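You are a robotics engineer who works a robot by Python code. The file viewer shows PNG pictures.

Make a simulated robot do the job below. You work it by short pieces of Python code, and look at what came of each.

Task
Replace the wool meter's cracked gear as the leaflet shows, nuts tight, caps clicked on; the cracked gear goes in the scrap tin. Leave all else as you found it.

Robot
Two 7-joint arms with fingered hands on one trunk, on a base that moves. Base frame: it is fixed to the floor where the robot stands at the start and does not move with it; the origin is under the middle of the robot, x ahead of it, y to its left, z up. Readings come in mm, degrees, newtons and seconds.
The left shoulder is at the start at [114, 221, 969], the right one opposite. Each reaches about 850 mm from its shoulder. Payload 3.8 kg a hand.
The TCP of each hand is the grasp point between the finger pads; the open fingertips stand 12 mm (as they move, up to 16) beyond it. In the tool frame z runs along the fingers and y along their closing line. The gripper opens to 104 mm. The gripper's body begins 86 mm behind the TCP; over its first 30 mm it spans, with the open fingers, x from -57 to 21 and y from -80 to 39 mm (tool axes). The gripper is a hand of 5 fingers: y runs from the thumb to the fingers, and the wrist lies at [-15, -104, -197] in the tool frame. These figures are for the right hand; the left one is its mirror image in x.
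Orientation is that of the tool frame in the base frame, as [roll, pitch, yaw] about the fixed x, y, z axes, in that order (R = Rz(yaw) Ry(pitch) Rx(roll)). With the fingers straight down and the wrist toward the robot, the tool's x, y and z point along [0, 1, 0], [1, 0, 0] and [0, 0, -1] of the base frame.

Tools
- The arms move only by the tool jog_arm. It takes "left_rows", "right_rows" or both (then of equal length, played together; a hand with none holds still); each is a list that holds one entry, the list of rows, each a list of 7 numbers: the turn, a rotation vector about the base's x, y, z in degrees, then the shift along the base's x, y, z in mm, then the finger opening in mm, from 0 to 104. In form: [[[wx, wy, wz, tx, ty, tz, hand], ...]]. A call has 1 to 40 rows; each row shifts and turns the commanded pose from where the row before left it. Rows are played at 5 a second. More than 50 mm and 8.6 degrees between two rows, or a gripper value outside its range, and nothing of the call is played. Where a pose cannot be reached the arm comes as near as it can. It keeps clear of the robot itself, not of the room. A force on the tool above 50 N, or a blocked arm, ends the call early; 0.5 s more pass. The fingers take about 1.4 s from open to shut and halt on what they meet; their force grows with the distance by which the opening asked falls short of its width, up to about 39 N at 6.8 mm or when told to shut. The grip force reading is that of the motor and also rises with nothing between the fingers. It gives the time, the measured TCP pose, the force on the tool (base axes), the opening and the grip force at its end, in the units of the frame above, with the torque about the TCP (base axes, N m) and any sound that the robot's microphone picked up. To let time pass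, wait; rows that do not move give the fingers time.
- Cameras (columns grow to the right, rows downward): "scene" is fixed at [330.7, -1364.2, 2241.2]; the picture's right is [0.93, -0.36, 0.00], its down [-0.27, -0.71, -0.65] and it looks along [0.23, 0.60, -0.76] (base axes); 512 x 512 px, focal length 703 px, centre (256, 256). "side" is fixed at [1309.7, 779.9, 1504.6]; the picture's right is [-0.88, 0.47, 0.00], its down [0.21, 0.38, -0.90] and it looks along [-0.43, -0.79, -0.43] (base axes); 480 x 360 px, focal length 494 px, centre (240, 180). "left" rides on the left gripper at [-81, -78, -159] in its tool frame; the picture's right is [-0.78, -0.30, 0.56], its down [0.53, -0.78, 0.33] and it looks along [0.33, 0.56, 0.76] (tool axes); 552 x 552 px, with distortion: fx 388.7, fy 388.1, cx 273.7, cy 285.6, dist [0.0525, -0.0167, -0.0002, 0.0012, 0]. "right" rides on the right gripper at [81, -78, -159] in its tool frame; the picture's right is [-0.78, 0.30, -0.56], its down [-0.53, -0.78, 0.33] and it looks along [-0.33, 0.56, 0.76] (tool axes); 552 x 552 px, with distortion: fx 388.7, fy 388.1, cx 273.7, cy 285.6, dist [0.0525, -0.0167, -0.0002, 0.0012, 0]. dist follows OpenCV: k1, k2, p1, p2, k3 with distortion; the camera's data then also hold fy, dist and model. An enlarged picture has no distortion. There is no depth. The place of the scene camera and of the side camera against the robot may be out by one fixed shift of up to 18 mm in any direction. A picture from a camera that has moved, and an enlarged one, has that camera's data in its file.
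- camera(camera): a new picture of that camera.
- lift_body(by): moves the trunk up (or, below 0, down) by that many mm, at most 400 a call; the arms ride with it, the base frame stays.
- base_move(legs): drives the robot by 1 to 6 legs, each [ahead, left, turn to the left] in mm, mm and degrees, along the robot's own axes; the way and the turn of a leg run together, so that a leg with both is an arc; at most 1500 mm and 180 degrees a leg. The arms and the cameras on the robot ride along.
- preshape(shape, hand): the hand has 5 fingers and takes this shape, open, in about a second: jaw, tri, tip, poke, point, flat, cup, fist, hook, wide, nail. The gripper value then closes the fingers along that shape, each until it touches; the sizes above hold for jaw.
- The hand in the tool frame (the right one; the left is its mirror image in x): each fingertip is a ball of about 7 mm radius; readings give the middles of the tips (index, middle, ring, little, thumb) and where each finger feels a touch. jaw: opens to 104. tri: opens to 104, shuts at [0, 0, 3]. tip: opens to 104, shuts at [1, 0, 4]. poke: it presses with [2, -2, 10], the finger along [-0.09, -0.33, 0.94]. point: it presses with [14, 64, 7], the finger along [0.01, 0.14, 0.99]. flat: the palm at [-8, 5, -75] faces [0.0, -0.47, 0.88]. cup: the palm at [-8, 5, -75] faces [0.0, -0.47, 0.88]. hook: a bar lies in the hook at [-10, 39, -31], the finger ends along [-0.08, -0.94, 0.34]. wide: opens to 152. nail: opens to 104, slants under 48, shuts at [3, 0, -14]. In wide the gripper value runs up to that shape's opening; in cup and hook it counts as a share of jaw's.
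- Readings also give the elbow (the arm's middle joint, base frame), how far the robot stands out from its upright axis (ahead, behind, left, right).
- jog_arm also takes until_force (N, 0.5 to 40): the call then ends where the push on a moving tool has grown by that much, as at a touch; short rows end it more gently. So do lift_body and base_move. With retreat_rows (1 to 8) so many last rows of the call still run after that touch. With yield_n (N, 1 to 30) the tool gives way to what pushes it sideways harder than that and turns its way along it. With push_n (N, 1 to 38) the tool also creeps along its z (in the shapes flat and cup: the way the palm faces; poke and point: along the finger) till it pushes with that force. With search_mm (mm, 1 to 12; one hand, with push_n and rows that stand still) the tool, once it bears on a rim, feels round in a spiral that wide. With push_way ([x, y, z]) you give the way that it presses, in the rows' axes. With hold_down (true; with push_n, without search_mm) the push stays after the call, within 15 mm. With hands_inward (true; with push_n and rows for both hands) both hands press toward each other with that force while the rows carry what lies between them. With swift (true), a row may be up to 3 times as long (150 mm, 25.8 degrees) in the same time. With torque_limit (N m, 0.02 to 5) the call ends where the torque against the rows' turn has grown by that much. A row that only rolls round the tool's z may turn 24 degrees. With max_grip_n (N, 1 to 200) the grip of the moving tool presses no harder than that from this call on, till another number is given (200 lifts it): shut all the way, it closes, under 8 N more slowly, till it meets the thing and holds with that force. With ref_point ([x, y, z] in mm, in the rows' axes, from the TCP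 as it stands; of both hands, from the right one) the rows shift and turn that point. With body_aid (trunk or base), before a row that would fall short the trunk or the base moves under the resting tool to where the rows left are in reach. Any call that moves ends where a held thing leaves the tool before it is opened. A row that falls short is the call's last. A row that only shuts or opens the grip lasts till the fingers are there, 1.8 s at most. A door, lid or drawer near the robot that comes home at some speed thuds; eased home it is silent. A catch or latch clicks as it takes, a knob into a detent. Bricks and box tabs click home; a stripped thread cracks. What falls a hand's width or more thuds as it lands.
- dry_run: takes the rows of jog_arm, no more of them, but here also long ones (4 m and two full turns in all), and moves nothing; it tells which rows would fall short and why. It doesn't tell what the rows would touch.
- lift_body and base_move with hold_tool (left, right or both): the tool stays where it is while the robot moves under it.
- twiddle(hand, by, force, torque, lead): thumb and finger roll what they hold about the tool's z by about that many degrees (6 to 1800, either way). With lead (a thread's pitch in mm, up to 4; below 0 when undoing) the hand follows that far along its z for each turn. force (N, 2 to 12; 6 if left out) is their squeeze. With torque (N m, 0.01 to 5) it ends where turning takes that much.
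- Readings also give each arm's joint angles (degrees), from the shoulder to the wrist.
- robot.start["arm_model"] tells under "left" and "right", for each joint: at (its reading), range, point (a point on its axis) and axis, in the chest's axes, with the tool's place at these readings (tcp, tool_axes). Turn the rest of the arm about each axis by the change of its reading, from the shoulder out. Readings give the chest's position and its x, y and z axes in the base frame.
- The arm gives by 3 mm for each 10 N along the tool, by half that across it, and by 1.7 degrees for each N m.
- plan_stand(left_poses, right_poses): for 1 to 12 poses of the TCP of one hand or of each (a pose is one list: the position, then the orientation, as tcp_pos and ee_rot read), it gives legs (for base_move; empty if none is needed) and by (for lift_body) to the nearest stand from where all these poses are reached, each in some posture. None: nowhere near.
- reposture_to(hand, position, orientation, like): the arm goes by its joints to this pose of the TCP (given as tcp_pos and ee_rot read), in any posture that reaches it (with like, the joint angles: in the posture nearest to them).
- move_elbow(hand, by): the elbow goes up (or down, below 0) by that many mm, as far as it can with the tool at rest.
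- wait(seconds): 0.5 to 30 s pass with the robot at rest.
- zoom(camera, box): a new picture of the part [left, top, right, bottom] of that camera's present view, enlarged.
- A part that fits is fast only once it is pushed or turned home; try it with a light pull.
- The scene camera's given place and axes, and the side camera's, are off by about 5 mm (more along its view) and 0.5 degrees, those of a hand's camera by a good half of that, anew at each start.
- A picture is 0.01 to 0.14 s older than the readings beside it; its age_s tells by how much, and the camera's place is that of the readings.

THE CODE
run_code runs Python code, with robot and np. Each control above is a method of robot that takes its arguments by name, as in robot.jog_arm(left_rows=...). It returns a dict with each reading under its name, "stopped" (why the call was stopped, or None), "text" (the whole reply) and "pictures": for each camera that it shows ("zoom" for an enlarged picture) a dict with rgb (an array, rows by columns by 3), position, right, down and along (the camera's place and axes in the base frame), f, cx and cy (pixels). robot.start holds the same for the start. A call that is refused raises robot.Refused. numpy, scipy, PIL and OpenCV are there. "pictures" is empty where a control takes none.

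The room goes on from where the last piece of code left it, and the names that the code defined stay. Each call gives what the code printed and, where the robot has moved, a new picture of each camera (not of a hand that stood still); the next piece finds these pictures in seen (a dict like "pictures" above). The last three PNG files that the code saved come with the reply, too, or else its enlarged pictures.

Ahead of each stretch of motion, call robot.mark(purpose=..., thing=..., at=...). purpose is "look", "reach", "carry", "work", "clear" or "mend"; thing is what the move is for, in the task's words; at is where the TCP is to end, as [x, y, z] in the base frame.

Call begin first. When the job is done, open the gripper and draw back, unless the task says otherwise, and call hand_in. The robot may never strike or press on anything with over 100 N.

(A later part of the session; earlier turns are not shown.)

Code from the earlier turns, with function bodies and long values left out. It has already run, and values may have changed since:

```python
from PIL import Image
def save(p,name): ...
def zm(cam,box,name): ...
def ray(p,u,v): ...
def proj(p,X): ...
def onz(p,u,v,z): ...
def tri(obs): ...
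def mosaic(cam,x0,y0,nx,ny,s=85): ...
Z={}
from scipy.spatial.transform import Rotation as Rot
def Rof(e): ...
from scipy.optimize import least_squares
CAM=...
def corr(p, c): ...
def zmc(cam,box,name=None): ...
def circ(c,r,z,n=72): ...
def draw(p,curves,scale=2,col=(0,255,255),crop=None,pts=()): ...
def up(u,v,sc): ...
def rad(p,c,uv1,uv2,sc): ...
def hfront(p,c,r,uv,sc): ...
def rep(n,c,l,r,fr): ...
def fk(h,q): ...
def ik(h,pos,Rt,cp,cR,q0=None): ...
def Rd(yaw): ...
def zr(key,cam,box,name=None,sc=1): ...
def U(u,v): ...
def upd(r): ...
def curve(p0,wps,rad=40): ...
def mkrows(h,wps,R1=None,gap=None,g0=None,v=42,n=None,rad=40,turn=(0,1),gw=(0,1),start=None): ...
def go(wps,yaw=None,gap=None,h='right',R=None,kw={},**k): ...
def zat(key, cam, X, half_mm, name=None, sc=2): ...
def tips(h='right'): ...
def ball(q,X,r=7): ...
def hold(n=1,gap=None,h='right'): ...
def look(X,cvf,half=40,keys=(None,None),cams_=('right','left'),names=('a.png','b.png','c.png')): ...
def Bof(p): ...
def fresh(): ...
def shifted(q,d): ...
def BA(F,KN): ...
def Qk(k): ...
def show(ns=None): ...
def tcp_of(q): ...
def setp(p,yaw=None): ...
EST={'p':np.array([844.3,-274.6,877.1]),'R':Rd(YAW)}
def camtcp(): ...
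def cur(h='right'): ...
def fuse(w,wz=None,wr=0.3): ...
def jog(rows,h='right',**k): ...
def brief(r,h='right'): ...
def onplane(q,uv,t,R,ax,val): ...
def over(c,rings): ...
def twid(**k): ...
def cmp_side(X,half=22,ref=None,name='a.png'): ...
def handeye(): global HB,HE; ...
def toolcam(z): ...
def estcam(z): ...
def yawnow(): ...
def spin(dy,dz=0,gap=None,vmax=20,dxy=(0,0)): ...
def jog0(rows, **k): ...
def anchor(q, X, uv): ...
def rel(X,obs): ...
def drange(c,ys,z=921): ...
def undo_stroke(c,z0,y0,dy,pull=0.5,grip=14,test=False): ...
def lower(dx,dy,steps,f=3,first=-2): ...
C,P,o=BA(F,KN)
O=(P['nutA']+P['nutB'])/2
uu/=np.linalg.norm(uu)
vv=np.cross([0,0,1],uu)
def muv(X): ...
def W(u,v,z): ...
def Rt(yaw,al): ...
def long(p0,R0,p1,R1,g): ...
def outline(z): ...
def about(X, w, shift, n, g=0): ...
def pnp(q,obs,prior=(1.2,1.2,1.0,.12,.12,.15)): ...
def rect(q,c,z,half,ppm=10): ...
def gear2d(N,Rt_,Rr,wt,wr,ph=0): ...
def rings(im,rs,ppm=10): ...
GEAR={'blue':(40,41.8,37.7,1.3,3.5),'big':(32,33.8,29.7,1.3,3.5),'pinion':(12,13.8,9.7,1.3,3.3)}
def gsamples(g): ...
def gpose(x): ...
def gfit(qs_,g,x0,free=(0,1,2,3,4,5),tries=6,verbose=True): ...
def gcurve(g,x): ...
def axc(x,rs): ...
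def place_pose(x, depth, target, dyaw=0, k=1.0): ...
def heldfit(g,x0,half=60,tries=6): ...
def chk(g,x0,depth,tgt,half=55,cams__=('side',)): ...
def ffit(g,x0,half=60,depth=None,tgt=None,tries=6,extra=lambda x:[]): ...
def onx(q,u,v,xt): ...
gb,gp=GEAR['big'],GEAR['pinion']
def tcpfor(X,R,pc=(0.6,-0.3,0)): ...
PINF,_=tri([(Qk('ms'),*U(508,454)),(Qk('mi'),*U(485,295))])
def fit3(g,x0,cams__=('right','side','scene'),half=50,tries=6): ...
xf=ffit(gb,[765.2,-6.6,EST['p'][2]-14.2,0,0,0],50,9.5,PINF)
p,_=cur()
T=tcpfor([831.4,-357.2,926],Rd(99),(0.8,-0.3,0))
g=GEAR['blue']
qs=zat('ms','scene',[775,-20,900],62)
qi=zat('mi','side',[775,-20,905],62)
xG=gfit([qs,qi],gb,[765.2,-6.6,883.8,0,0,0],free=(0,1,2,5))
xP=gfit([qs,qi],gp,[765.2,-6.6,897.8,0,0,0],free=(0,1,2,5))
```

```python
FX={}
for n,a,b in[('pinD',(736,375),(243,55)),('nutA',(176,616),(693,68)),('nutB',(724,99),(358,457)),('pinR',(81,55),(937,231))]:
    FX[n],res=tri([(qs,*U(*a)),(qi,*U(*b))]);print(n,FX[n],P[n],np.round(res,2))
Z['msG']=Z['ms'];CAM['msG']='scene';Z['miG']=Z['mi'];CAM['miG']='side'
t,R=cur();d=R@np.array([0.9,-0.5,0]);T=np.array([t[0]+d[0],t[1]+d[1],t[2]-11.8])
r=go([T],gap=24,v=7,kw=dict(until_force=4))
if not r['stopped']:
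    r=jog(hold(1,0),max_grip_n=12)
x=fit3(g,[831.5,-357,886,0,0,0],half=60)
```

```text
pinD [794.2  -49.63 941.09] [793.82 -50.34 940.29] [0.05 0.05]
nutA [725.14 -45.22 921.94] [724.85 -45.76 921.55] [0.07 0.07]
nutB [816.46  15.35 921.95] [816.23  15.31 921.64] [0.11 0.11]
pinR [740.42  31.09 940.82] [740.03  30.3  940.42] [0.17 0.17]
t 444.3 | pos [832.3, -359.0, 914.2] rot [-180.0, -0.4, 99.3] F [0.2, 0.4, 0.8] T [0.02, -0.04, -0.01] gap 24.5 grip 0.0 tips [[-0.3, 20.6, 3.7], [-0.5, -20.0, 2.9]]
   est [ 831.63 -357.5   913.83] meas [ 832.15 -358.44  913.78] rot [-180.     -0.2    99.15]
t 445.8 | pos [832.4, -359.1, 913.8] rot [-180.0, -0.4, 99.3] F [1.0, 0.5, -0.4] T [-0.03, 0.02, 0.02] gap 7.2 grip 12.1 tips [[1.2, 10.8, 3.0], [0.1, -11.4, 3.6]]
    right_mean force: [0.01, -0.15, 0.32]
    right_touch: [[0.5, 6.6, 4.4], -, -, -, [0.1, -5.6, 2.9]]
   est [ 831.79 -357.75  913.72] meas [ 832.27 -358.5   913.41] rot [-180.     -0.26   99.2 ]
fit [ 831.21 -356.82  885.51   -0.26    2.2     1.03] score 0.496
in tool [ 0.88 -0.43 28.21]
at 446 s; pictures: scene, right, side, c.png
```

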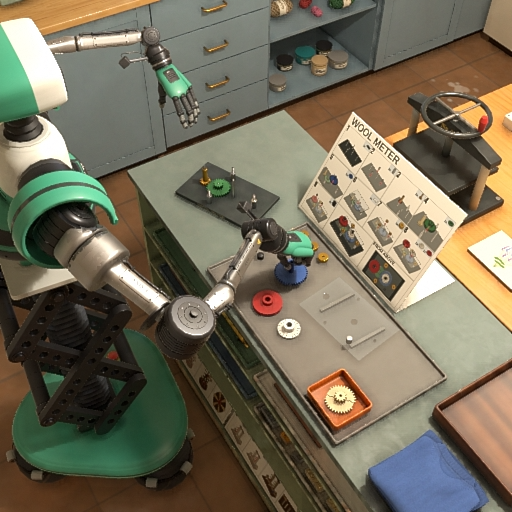

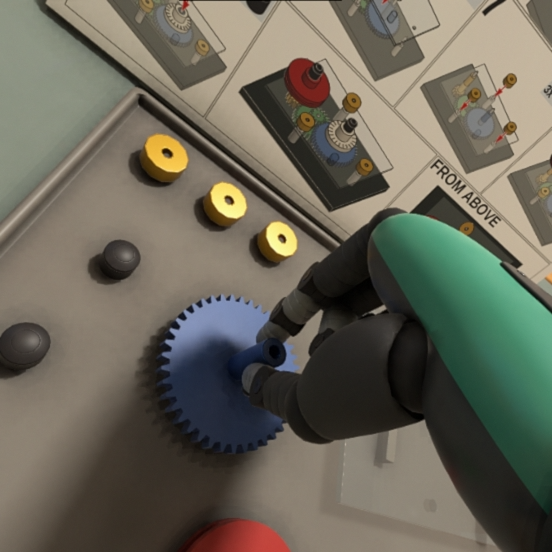

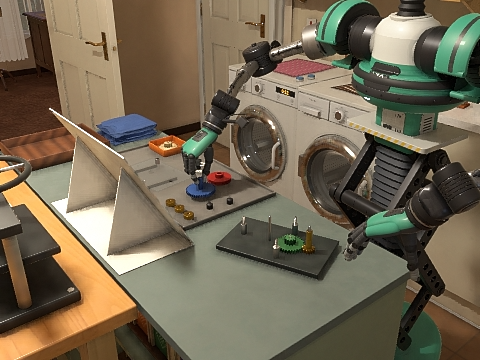

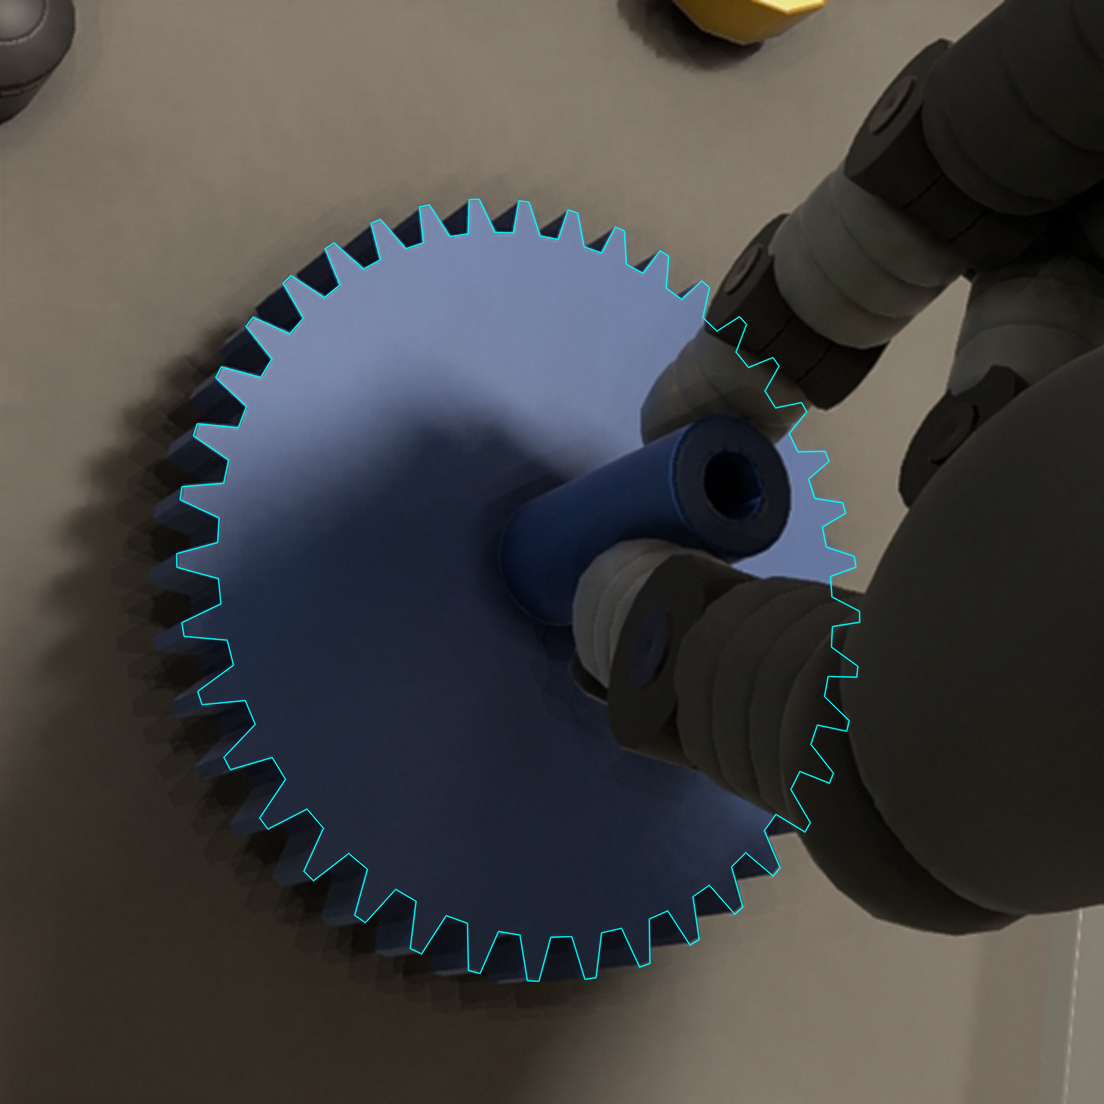

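```python
robot.mark(purpose='carry',thing='blue gear',at=[794,-50,923])
r=jog([[0,0,0,0.1,0,dz,0] for dz in (2,4,5,5,5)],until_force=6)
if not r['stopped']:
    x=fit3(g,[831.3,-357,906.5,0,1.5,0],half=60)
    T,R1=place_pose(x,21,[794,-50.2,947],dyaw=((5.1-x[5]+4.5)%9)-4.5);print(T,Rot.from_matrix(R1).as_euler('xyz',degrees=True))
    p,_=cur()
    r=go([[p[0],p[1],1012],[T[0],T[1],1012],T],R=R1,gap=0,rad=25,v=36,turn=(0.15,0.8))
    xf=ffit(g,[794,-50,968,0,0,0],62,21,FX['pinD']);x=fit3(g,xf,half=60)
```

```text
t 447.4 | pos [833.0, -357.5, 936.3] rot [-180.0, -0.4, 99.3] F [-0.1, -0.4, -0.3] T [-0.01, 0.0, 0.02] gap 7.9 grip 11.5 tips [[2.6, 11.1, 4.0], [0.1, -11.4, 3.6]]
    right_touch: [[2.4, 7.3, 3.8], -, -, -, [1.0, -5.9, 3.0]]
   est [ 832.32 -357.71  934.78] meas [ 832.41 -357.61  934.94] rot [-180.     -0.3    99.23]
fit [ 831.47 -356.14  906.25    0.09    2.16    5.05] score 0.494
in tool [ 1.54 -0.59 28.53]
[793.78 -51.73 996.54] [177.88   0.13  99.28]
t 450.7 | pos [793.2, -52.4, 994.9] rot [177.9, 0.3, 99.3] F [0.2, 0.2, -0.4] T [0.02, -0.04, 0.02] gap 7.3 grip 12.0 tips [[2.6, 11.1, 4.0], [2.9, -11.2, 2.7]]
    right_touch: [[3.4, 7.2, 3.7], -, -, -, [3.1, -6.6, 3.0]]
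   est [793.69 -51.75 996.07] meas [793.41 -51.82 994.65] rot [177.88   0.18  99.28]
fit [794.28 -47.82 967.84   1.01  -0.98   5.7 ] score 0.953
bottom-target [0.43 2.18 5.75]
fit [793.99 -48.13 967.57   1.2   -0.95   4.82] score 0.483
in tool [ 3.61 -0.16 28.49]
at 451 s; pictures: scene, right, side, a.png, b.png, c.png
```

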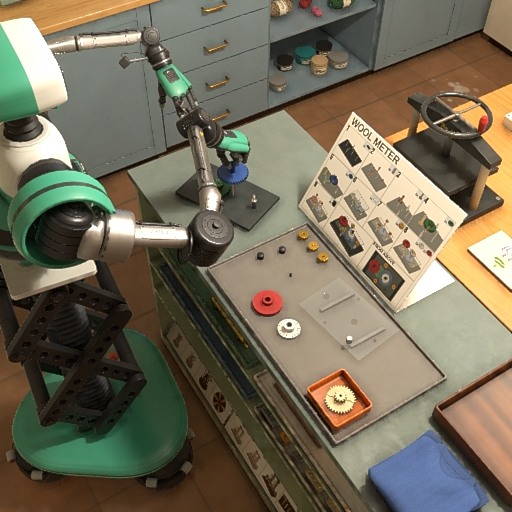

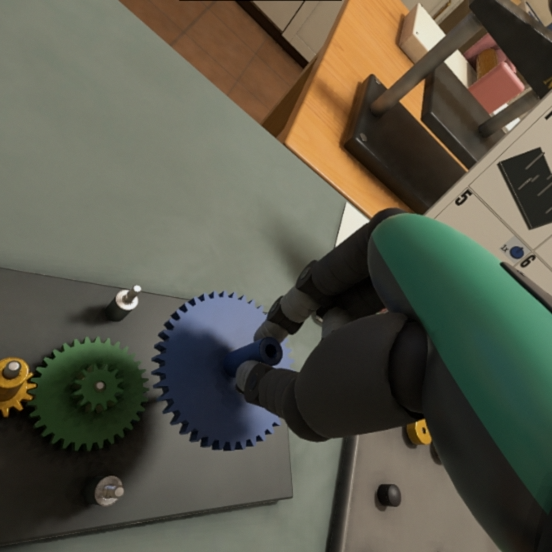

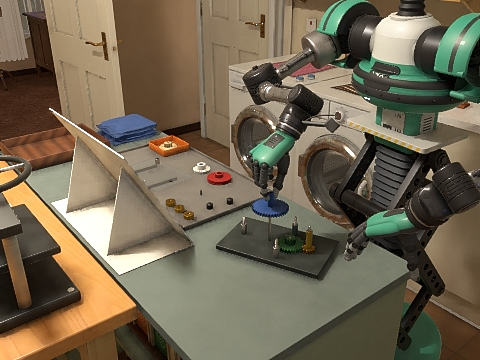

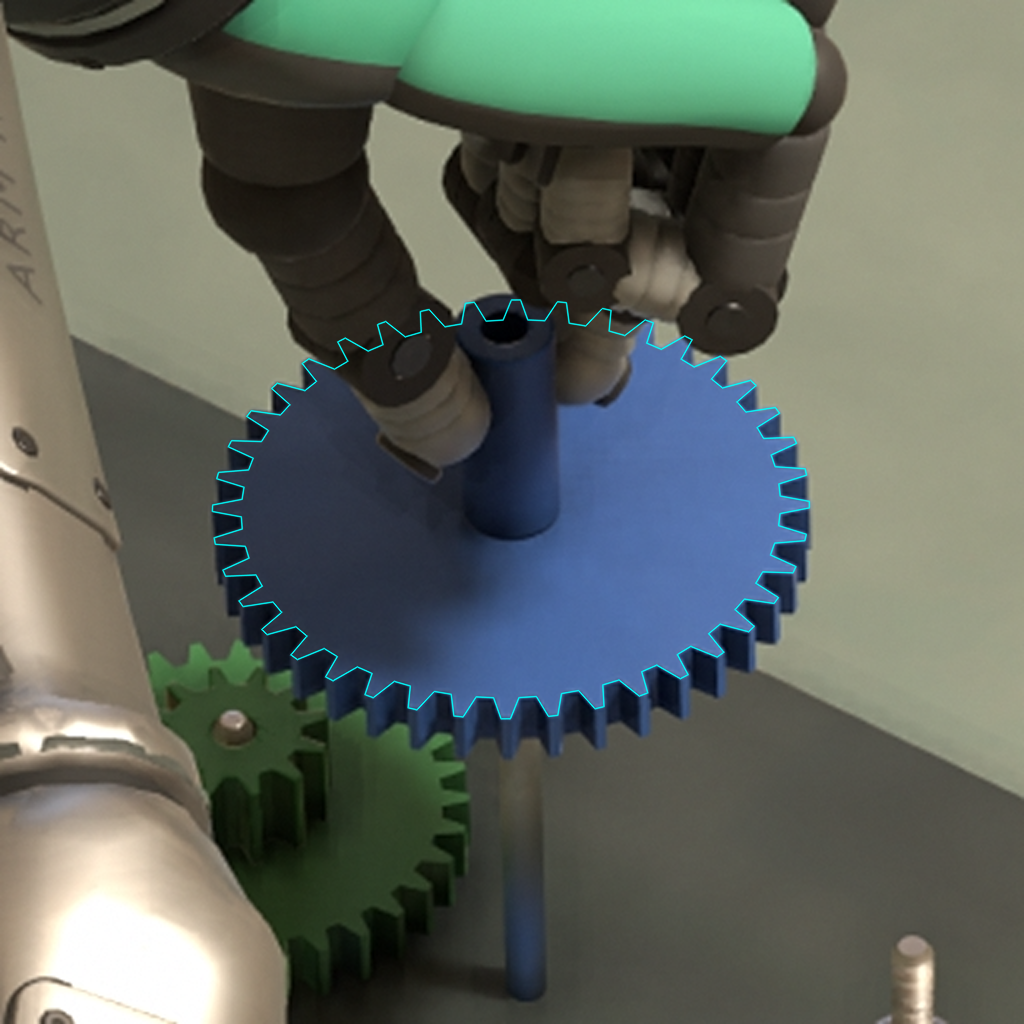

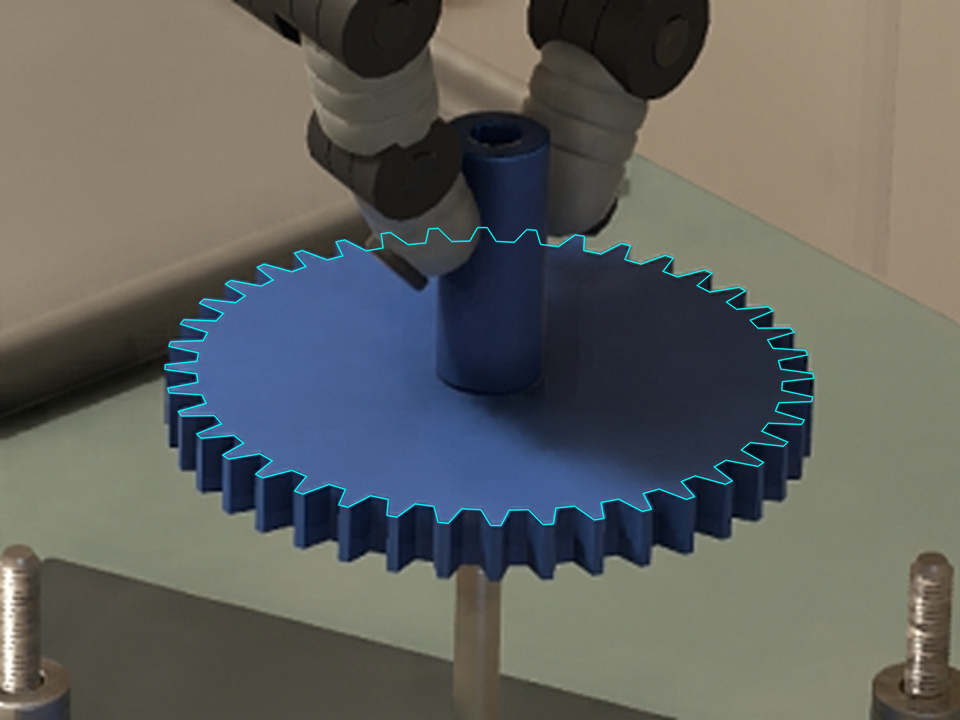

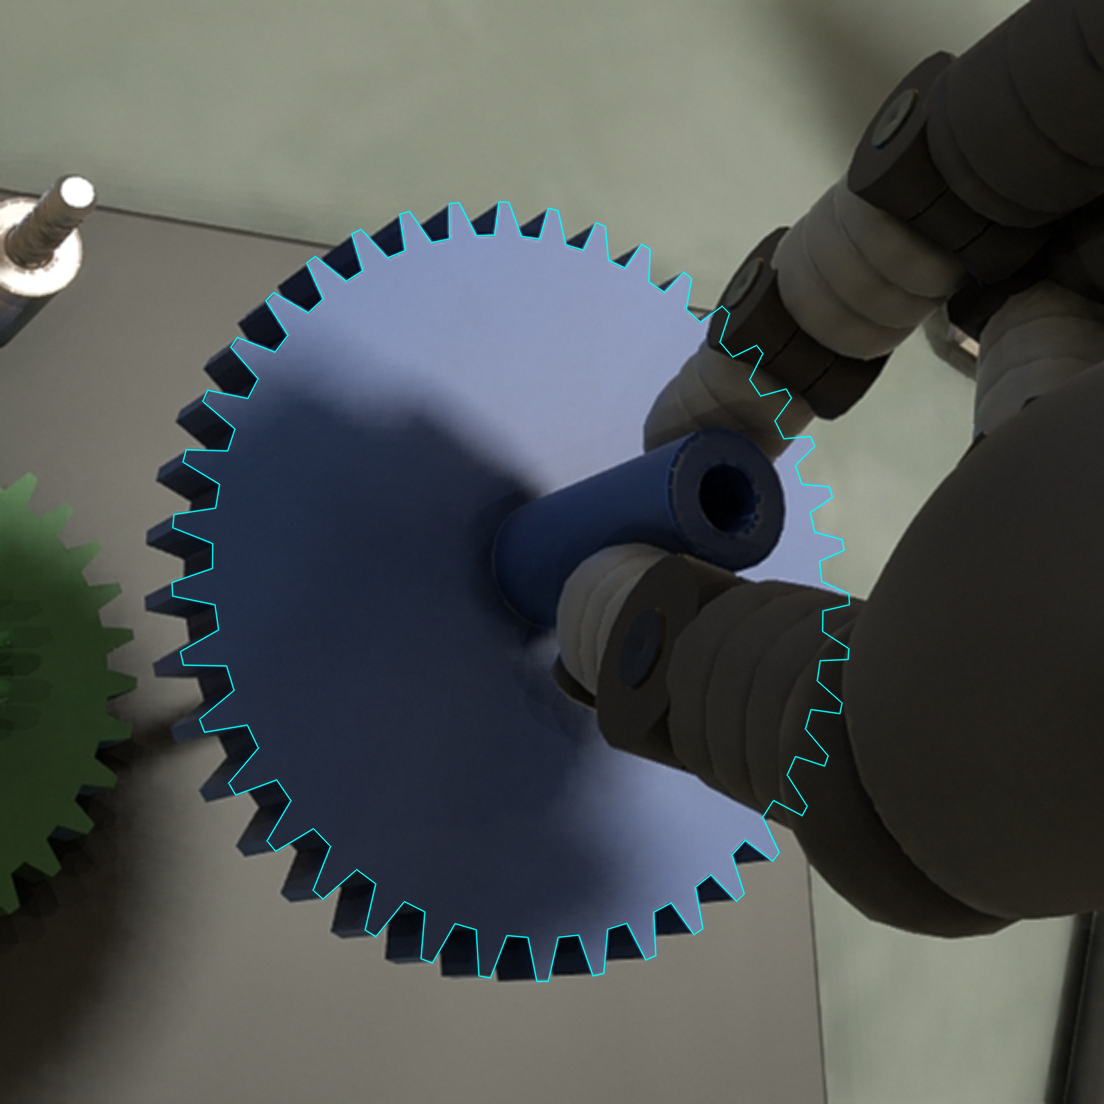

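```python
tg,Rg=gpose(xf);b=tg-Rg[:,2]*21
t,R=cur();b_est=gpose(x)[0]-gpose(x)[1][:,2]*21
r=jog(about(b_est,[-1.0,1.0,-0.4],[-0.4,-1.9,-3.7],2))
xf=ffit(g,[794,-50,964,0,0,0],62,21,FX['pinD'])
```

```text
t 451.4 | pos [793.7, -52.6, 992.3] rot [178.9, 0.8, 98.9] F [0.2, 1.0, -0.7] T [-0.01, 0.0, -0.04] gap 7.2 grip 12.4 tips [[0.6, 11.4, 3.8], [3.5, -10.9, 3.7]]
    right_touch: [[1.1, 7.0, 3.6], -, -, -, [3.2, -6.4, 3.0]]
   est [794.   -52.55 992.37] meas [793.64 -51.83 992.19] rot [178.99   0.95  98.9 ]
fit [794.5  -49.1  964.86   0.44  -0.39   1.96] score 0.953
bottom-target [0.44 0.69 2.77]
at 451 s; pictures: scene, right, side, a.png, b.png
```

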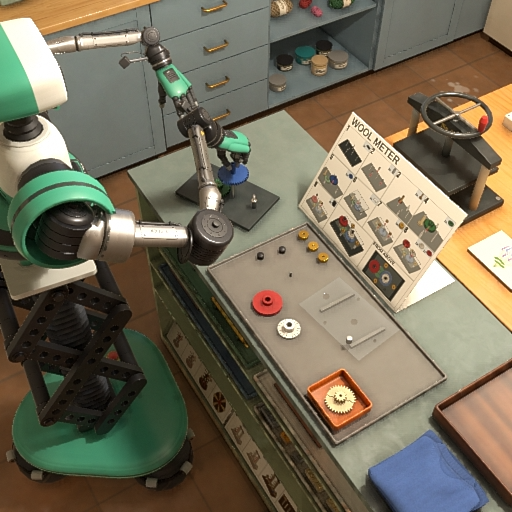

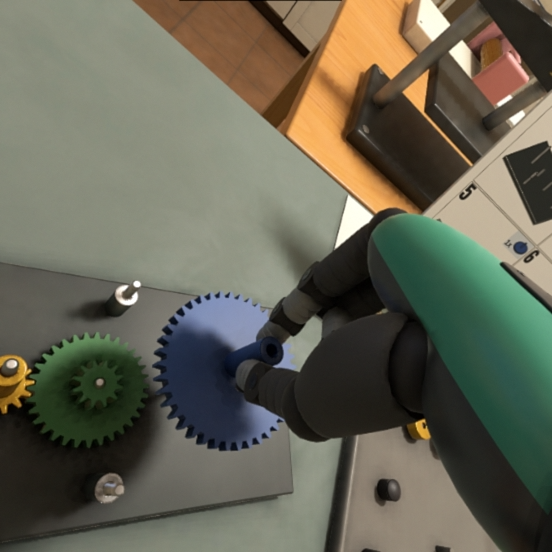

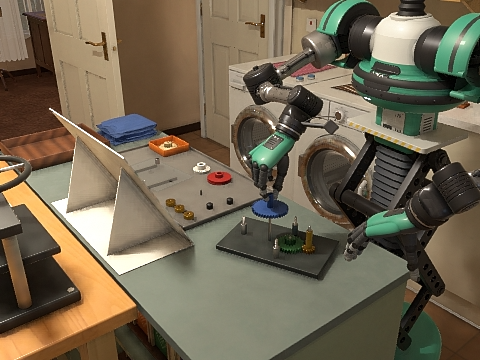

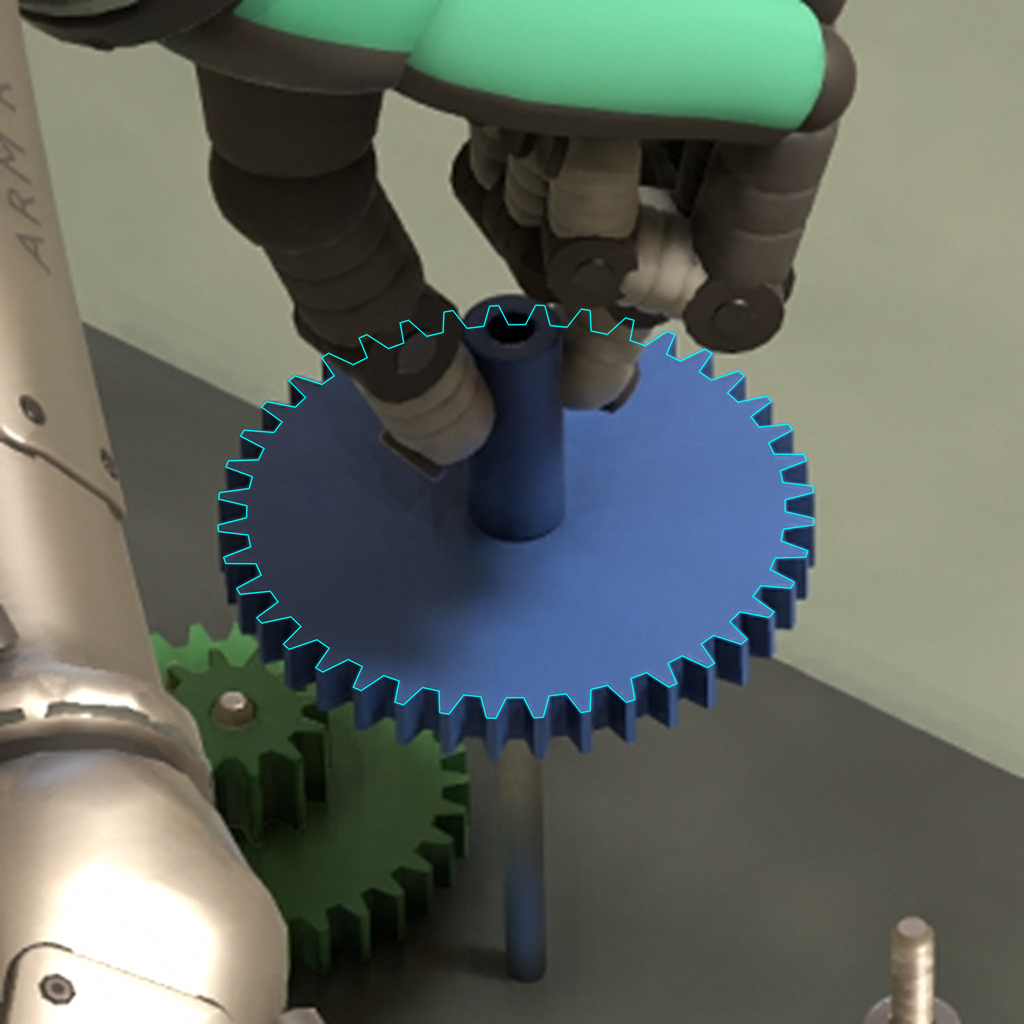

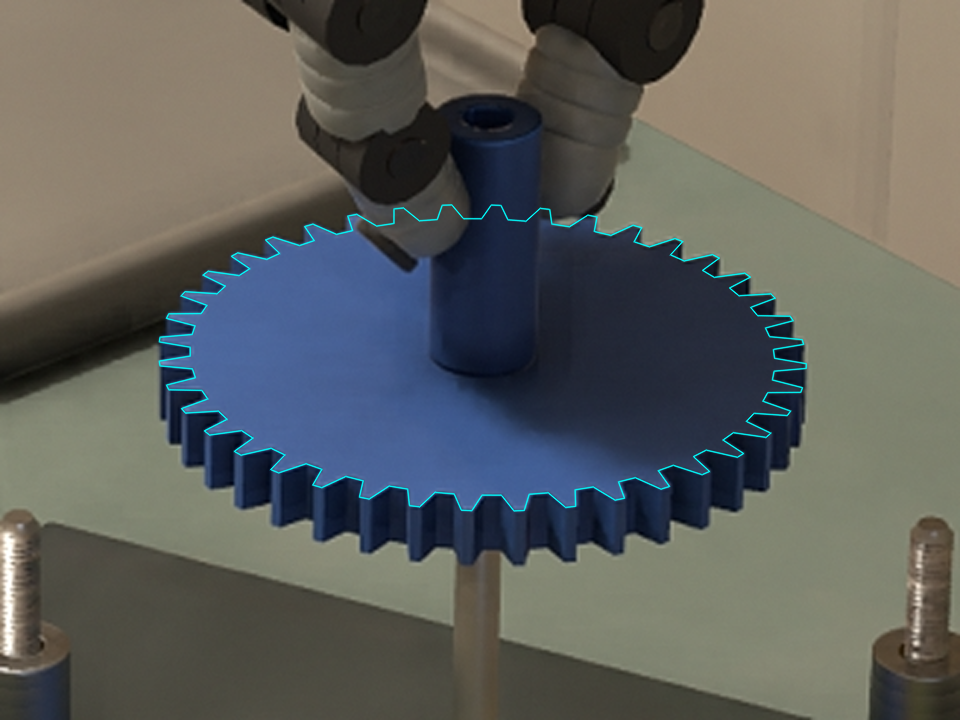

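```python
r=jog([[0,0,0,-0.4,-0.6,-1,0]]+[[0,0,0,0,0,-dz,0] for dz in(1.5,2,3,4,5,5,5,5,5,5,5,5,3.5,2)],until_force=5)
xf=ffit(g,[794.2,-49.6,EST['p'][2]-28,0,0,0],62,21,FX['pinD'])
```

```text
t 454.8 | pos [793.2, -51.0, 936.0] rot [178.9, 0.8, 98.9] F [-1.5, -0.1, 0.6] T [-0.01, -0.01, 0.0] gap 8.2 grip 12.0 tips [[0.6, 11.4, 3.8], [0.7, -10.5, 2.5]]
    right_touch: [[0.7, 7.5, 3.7], -, -, -, [-0.4, -6.3, 3.0]]
   est [793.61 -52.45 935.48] meas [793.61 -50.34 935.81] rot [178.96   0.9   98.9 ]
fit [794.21 -50.11 908.64  -0.36   0.4    7.26] score 1.044
bottom-target [ -0.13  -0.61 -53.45]
at 455 s; pictures: scene, right, side, a.png, b.png
```

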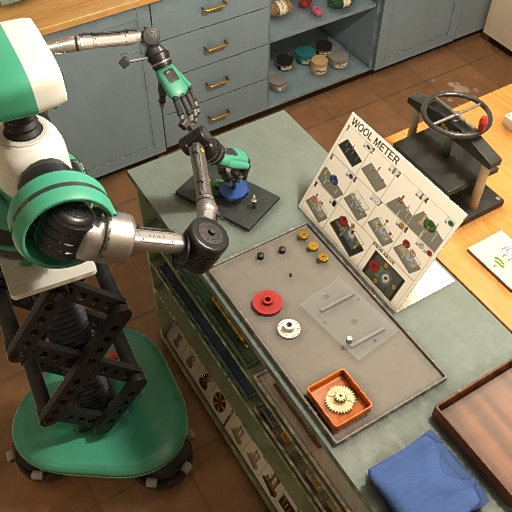

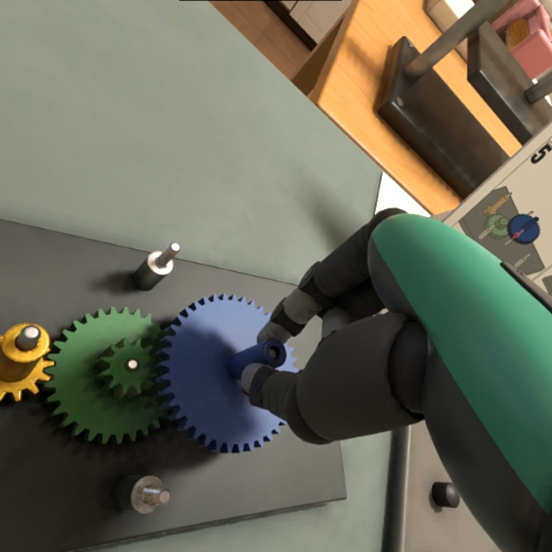

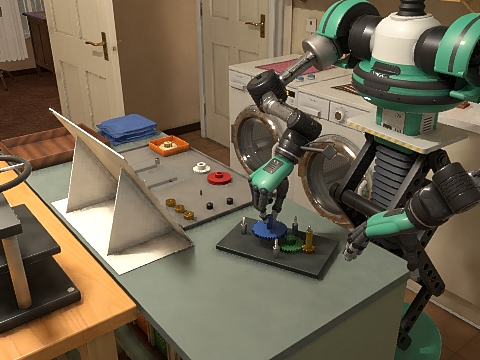

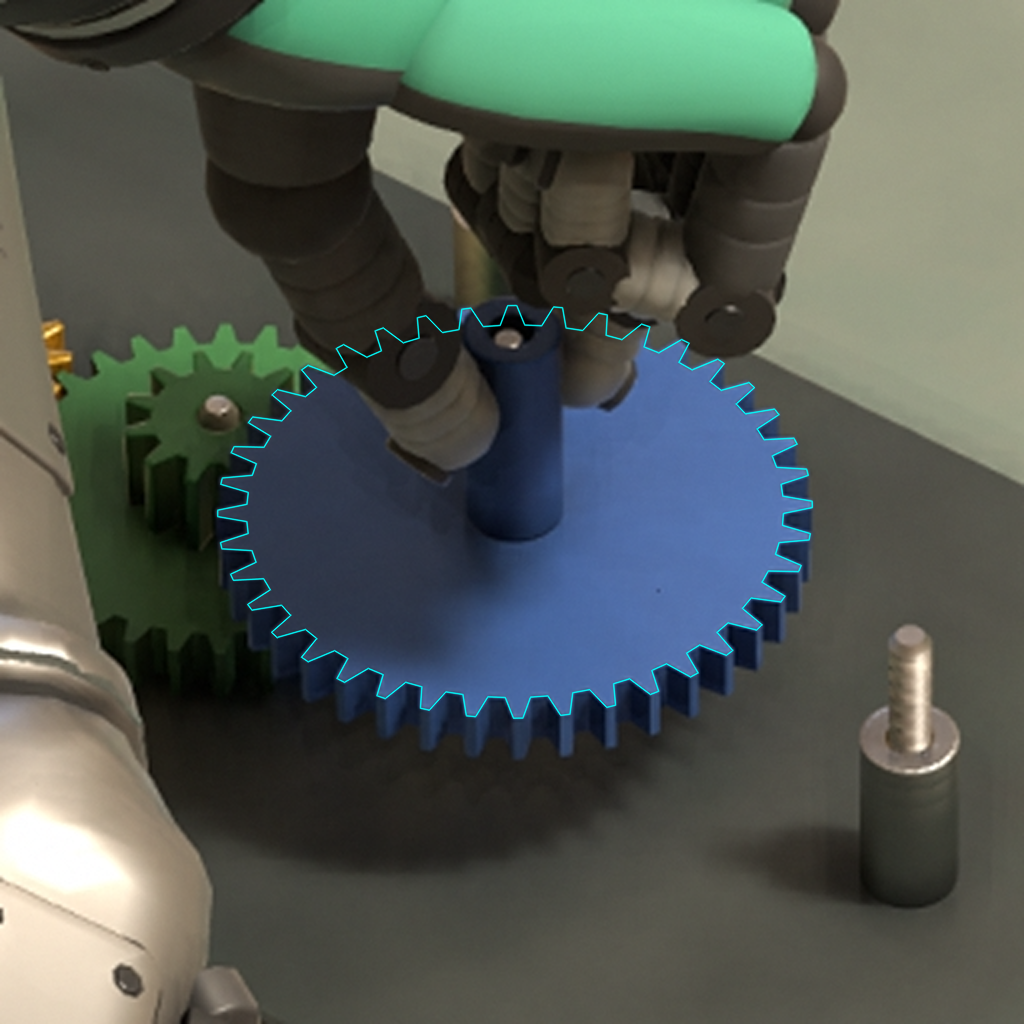

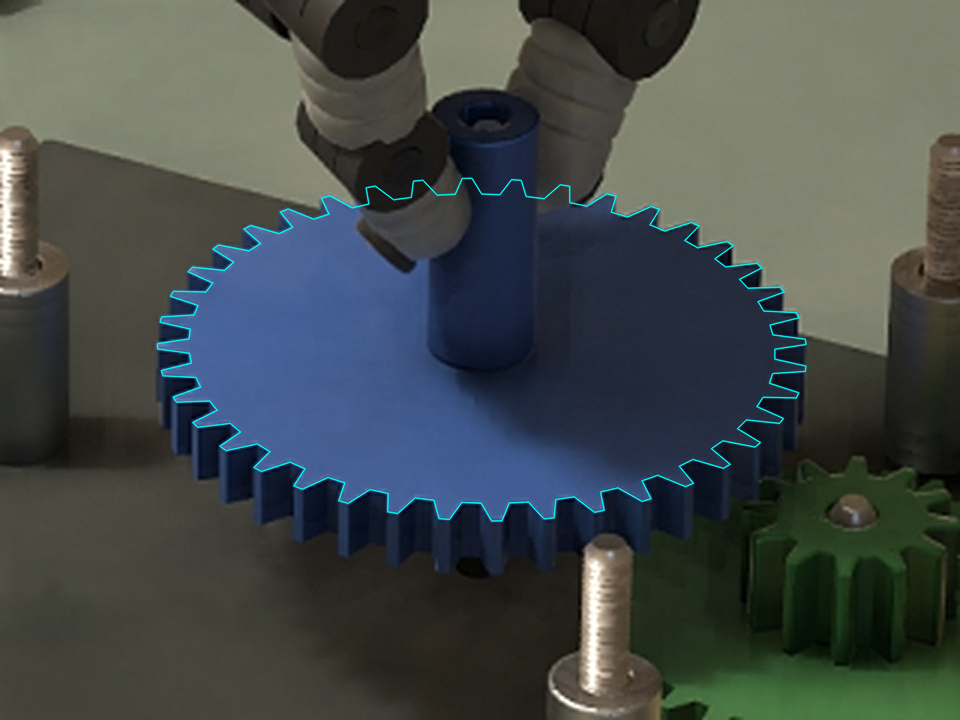

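```python
r=jog([[0,0,-2.1,0,0,-0.8,0]]+[[0,0,0,0,0,-dz,0] for dz in(1.5,2,3,3,2,1.5,1.5)],until_force=3.5)
xf=ffit(g,[794.2,-49.8,EST['p'][2]-27.3,0,0,0],62,21,FX['pinD'])
```

```text
t 456.7 | pos [793.7, -52.8, 922.1] rot [178.9, 1.0, 97.0] F [0.8, 1.7, 2.8] T [0.01, -0.02, 0.0] gap 8.8 grip 12.0 tips [[0.6, 11.4, 3.8], [0.7, -10.5, 2.5]]
    right_touch: [[0.4, 7.1, 3.9], -, -, -, [-0.4, -5.8, 3.2]]
   est [793.51 -52.3  920.61] meas [793.24 -51.87 921.89] rot [178.94   0.93  96.86]
fit [794.34 -50.21 894.98  -0.    -0.16   6.53] score 1.040
bottom-target [  0.2   -0.58 -67.11]
at 457 s; pictures: scene, right, side, a.png, b.png
```

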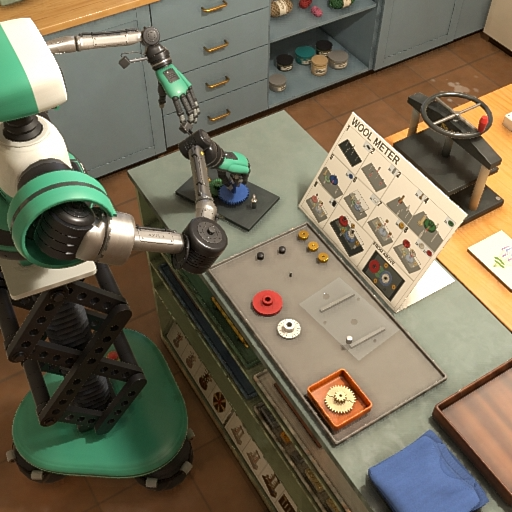

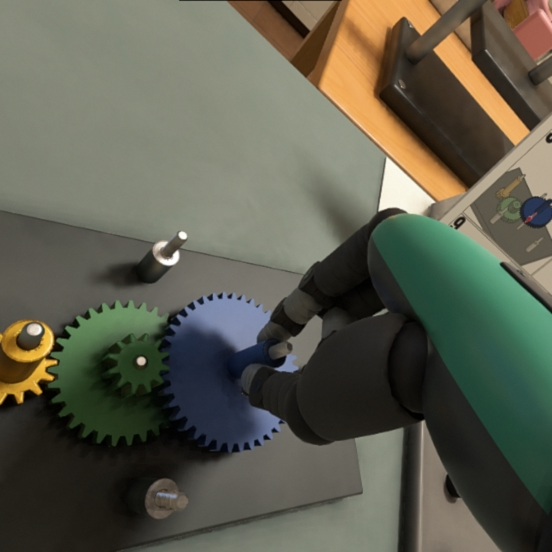

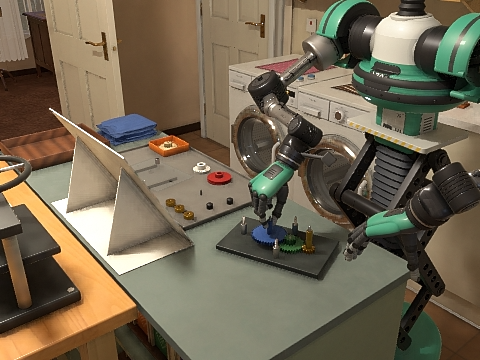

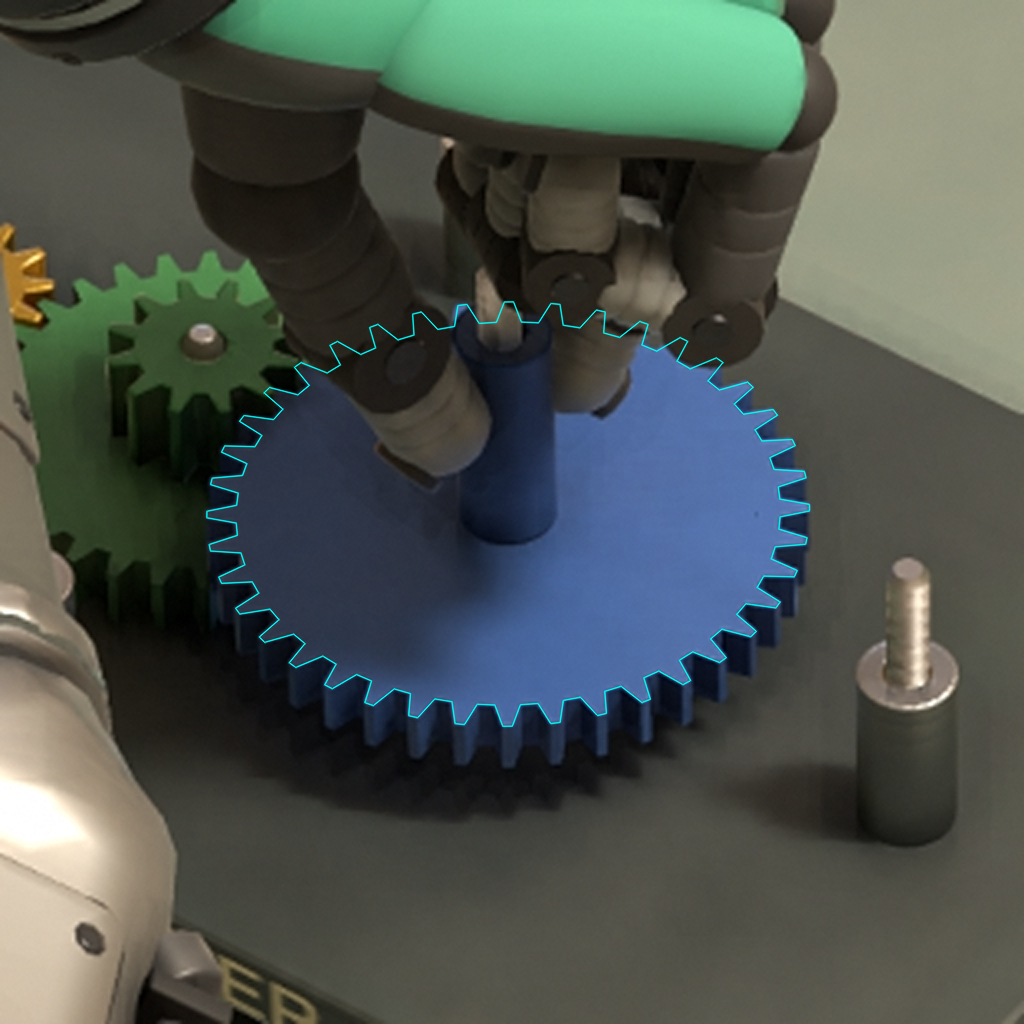

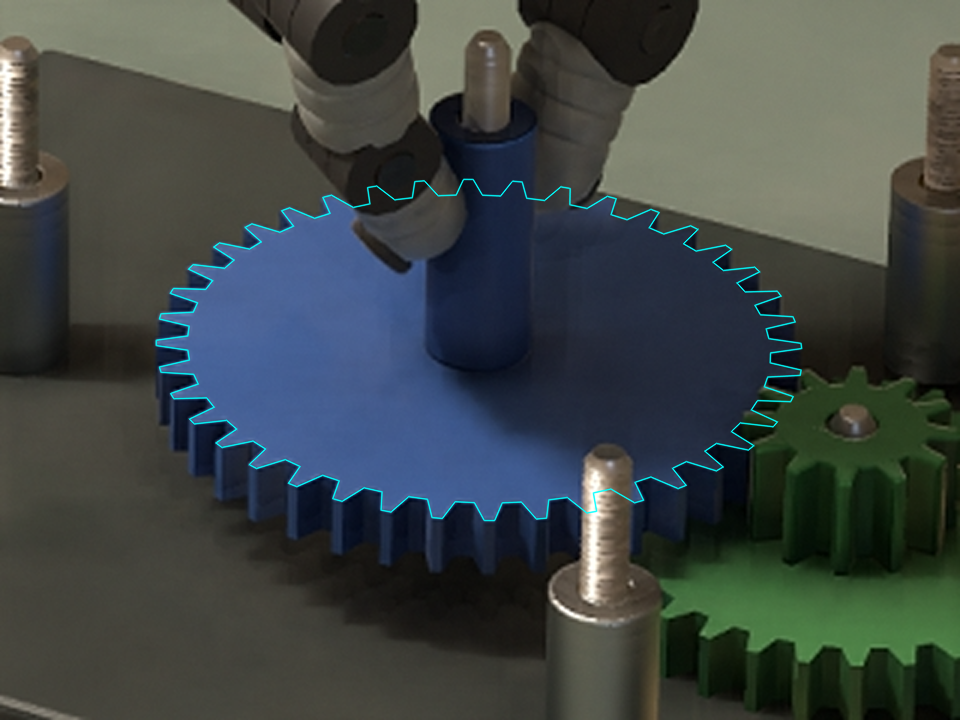

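```python
FX['nutC'],res=tri([(Qk('tscene'),*U(909,567)),(Qk('tside'),*U(17,44))]);print(FX['nutC'],P['nutC'],res)
print(O,uu,vv)
for n in['pinR','pinD','nutA','nutB','nutC','knob','pin']: print(n,muv(P[n]), muv(FX[n]) if n in FX else '')
qs=zat('ps','scene',[900,-530,880],130,'a.png');qi=zat('pi','side',[900,-530,880],130,'b.png')
```

```text
[ 831.92 -106.19  922.21] [ 831.47 -106.6   921.55] [np.float64(0.19324501840200645), np.float64(0.19324501840213118)]
[770.54 -15.23 921.6 ] [ 0.55 -0.83  0.  ] [ 0.83  0.55 -0.  ]
pinR [-54.81  -0.13 940.42] [-55.25   0.63 940.82]
pinD [ 42.13  -0.11 940.29] [ 41.75   0.6  941.09]
nutA [  0.05 -54.95 921.55] [ -0.23 -54.42 921.94]
nutB [ -0.05  54.95 921.64] [  0.03  55.16 921.95]
nutC [109.83  -0.   921.55] [109.73   0.6  922.21]
knob [ 75.16 -49.55 921.81] 
pin [ -9.84   0.1  898.65]
at 457 s; pictures: a.png, b.png
```

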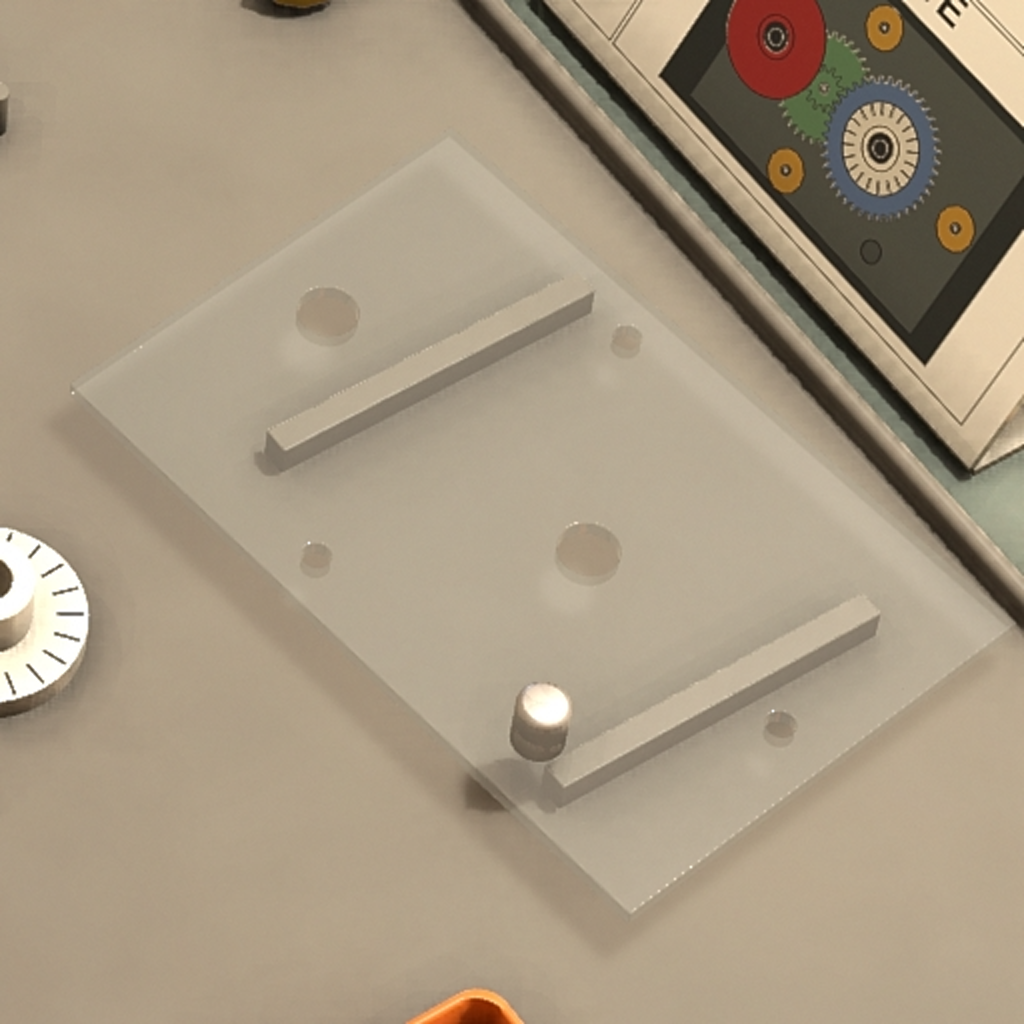

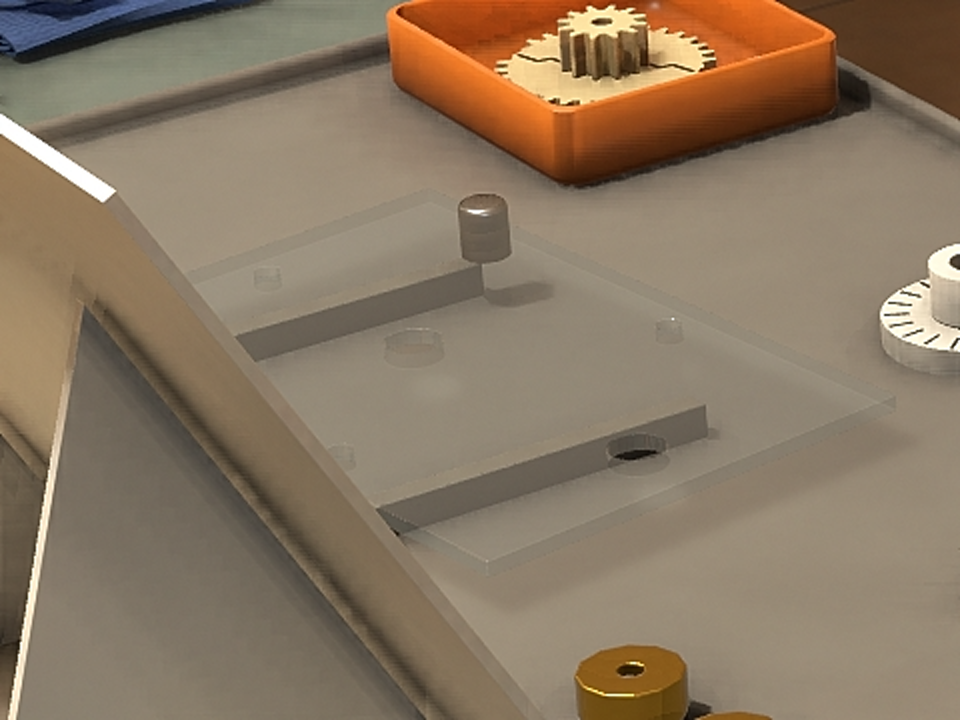

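```python
PM={'R':(-55,0,0),'D':(42,0,0),'A':(0,-55,0),'B':(0,55,0),'C':(110,0,0),'K':(75,-50,16),'c1':(-80,-67.5,0),'c2':(-80,67.5,0),'c3':(125,67.5,0),'c4':(125,-67.5,0)}
def ppose(x): return np.array(x[:3]),Rot.from_rotvec([x[3],x[4],0],degrees=True).as_matrix()@Rot.from_euler('z',x[5],degrees=True).as_matrix()
def ppt(x,n): t,R=ppose(x);return t+R@np.array(PM[n] if isinstance(n,str) else n,float)
def pcurves(x,bottom=False):
    t,R=ppose(x);out=[]
    for z in ((0,-4.5) if bottom else (0,)):
        out+=[t+circ(PM[n],8.2 if n in 'RD' else 3.9,z)@R.T for n in 'RDABC']
    out+=[t+circ(PM['K'],7,16)@R.T,t+circ(PM['K'],7,0)@R.T,np.array([ppt(x,n) for n in('c1','c2','c3','c4','c1')])]
    return out
def pfit(obs,x0,free=(0,1,2,3,4,5)):
    x0=np.array(x0,float);free=list(free)
    def f(y):
        x=x0.copy();x[free]=y;r=[]
        for q,d in obs:
            for n,uv in d.items():
                X=ppt(x,n);r+=list((proj(q,X)[0]-U(*uv))*np.linalg.norm(X-q['position'])/q['f']*(0.5 if isinstance(n,str) and n[0]=='c' else 1))
        return r
    o=least_squares(f,x0[free],loss='soft_l1',f_scale=0.4);x=x0.copy();x[free]=o.x;print('plate',x,'rms %.2f max %.2f'%(np.sqrt(np.mean(o.fun**2)),np.abs(o.fun).max()));return x
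XPL=pfit([(qs,{'R':(328,312),'B':(627,337),'A':(316,555),'D':(589,549),'C':(781,724),'K':(545,703),'c1':(72,388),'c2':(449,136),'c3':(1014,626),'c4':(632,910)}),
 (qi,{'R':(636,446),'A':(668,325),'D':(414,340),'C':(267,273),'B':(341,449),'K':(483,204),'c2':(489,563),'c1':(895,399),'c4':(428,189)})],[900,-510,880,0,0,-74])
print(ppt(XPL,'K'))
# home pose of the plate in the fixed cameras' frame
def fh(y): return np.concatenate([(ppt([y[0],y[1],0,0,0,y[2]],n)-FX[m])[:2] for n,m in[('R','pinR'),('D','pinD'),('A','nutA'),('B','nutB'),('C','nutC')]])
o=least_squares(fh,[770,-15,-56]);XHOME=np.array([o.x[0],o.x[1],906.3,0,0,o.x[2]]);print(XHOME,np.round(o.fun,2),ppt(XHOME,'K'))
for q,n in((qs,'a.png'),(qi,'b.png')): Image.fromarray(draw(q,pcurves(XPL),2)).save(n)
```

```text
plate [ 899.9  -508.28  881.4    -0.03   -0.33  -72.34] rms 0.35 max 1.25
[ 874.91 -594.91  897.3 ]
[770.87 -14.77 906.3    0.     0.   -56.33] [-0.04 -0.09 -0.04 -0.1  -0.04 -0.05  0.18  0.37 -0.06 -0.13] [ 770.84 -104.91  922.3 ]
at 457 s; pictures: a.png, b.png
```

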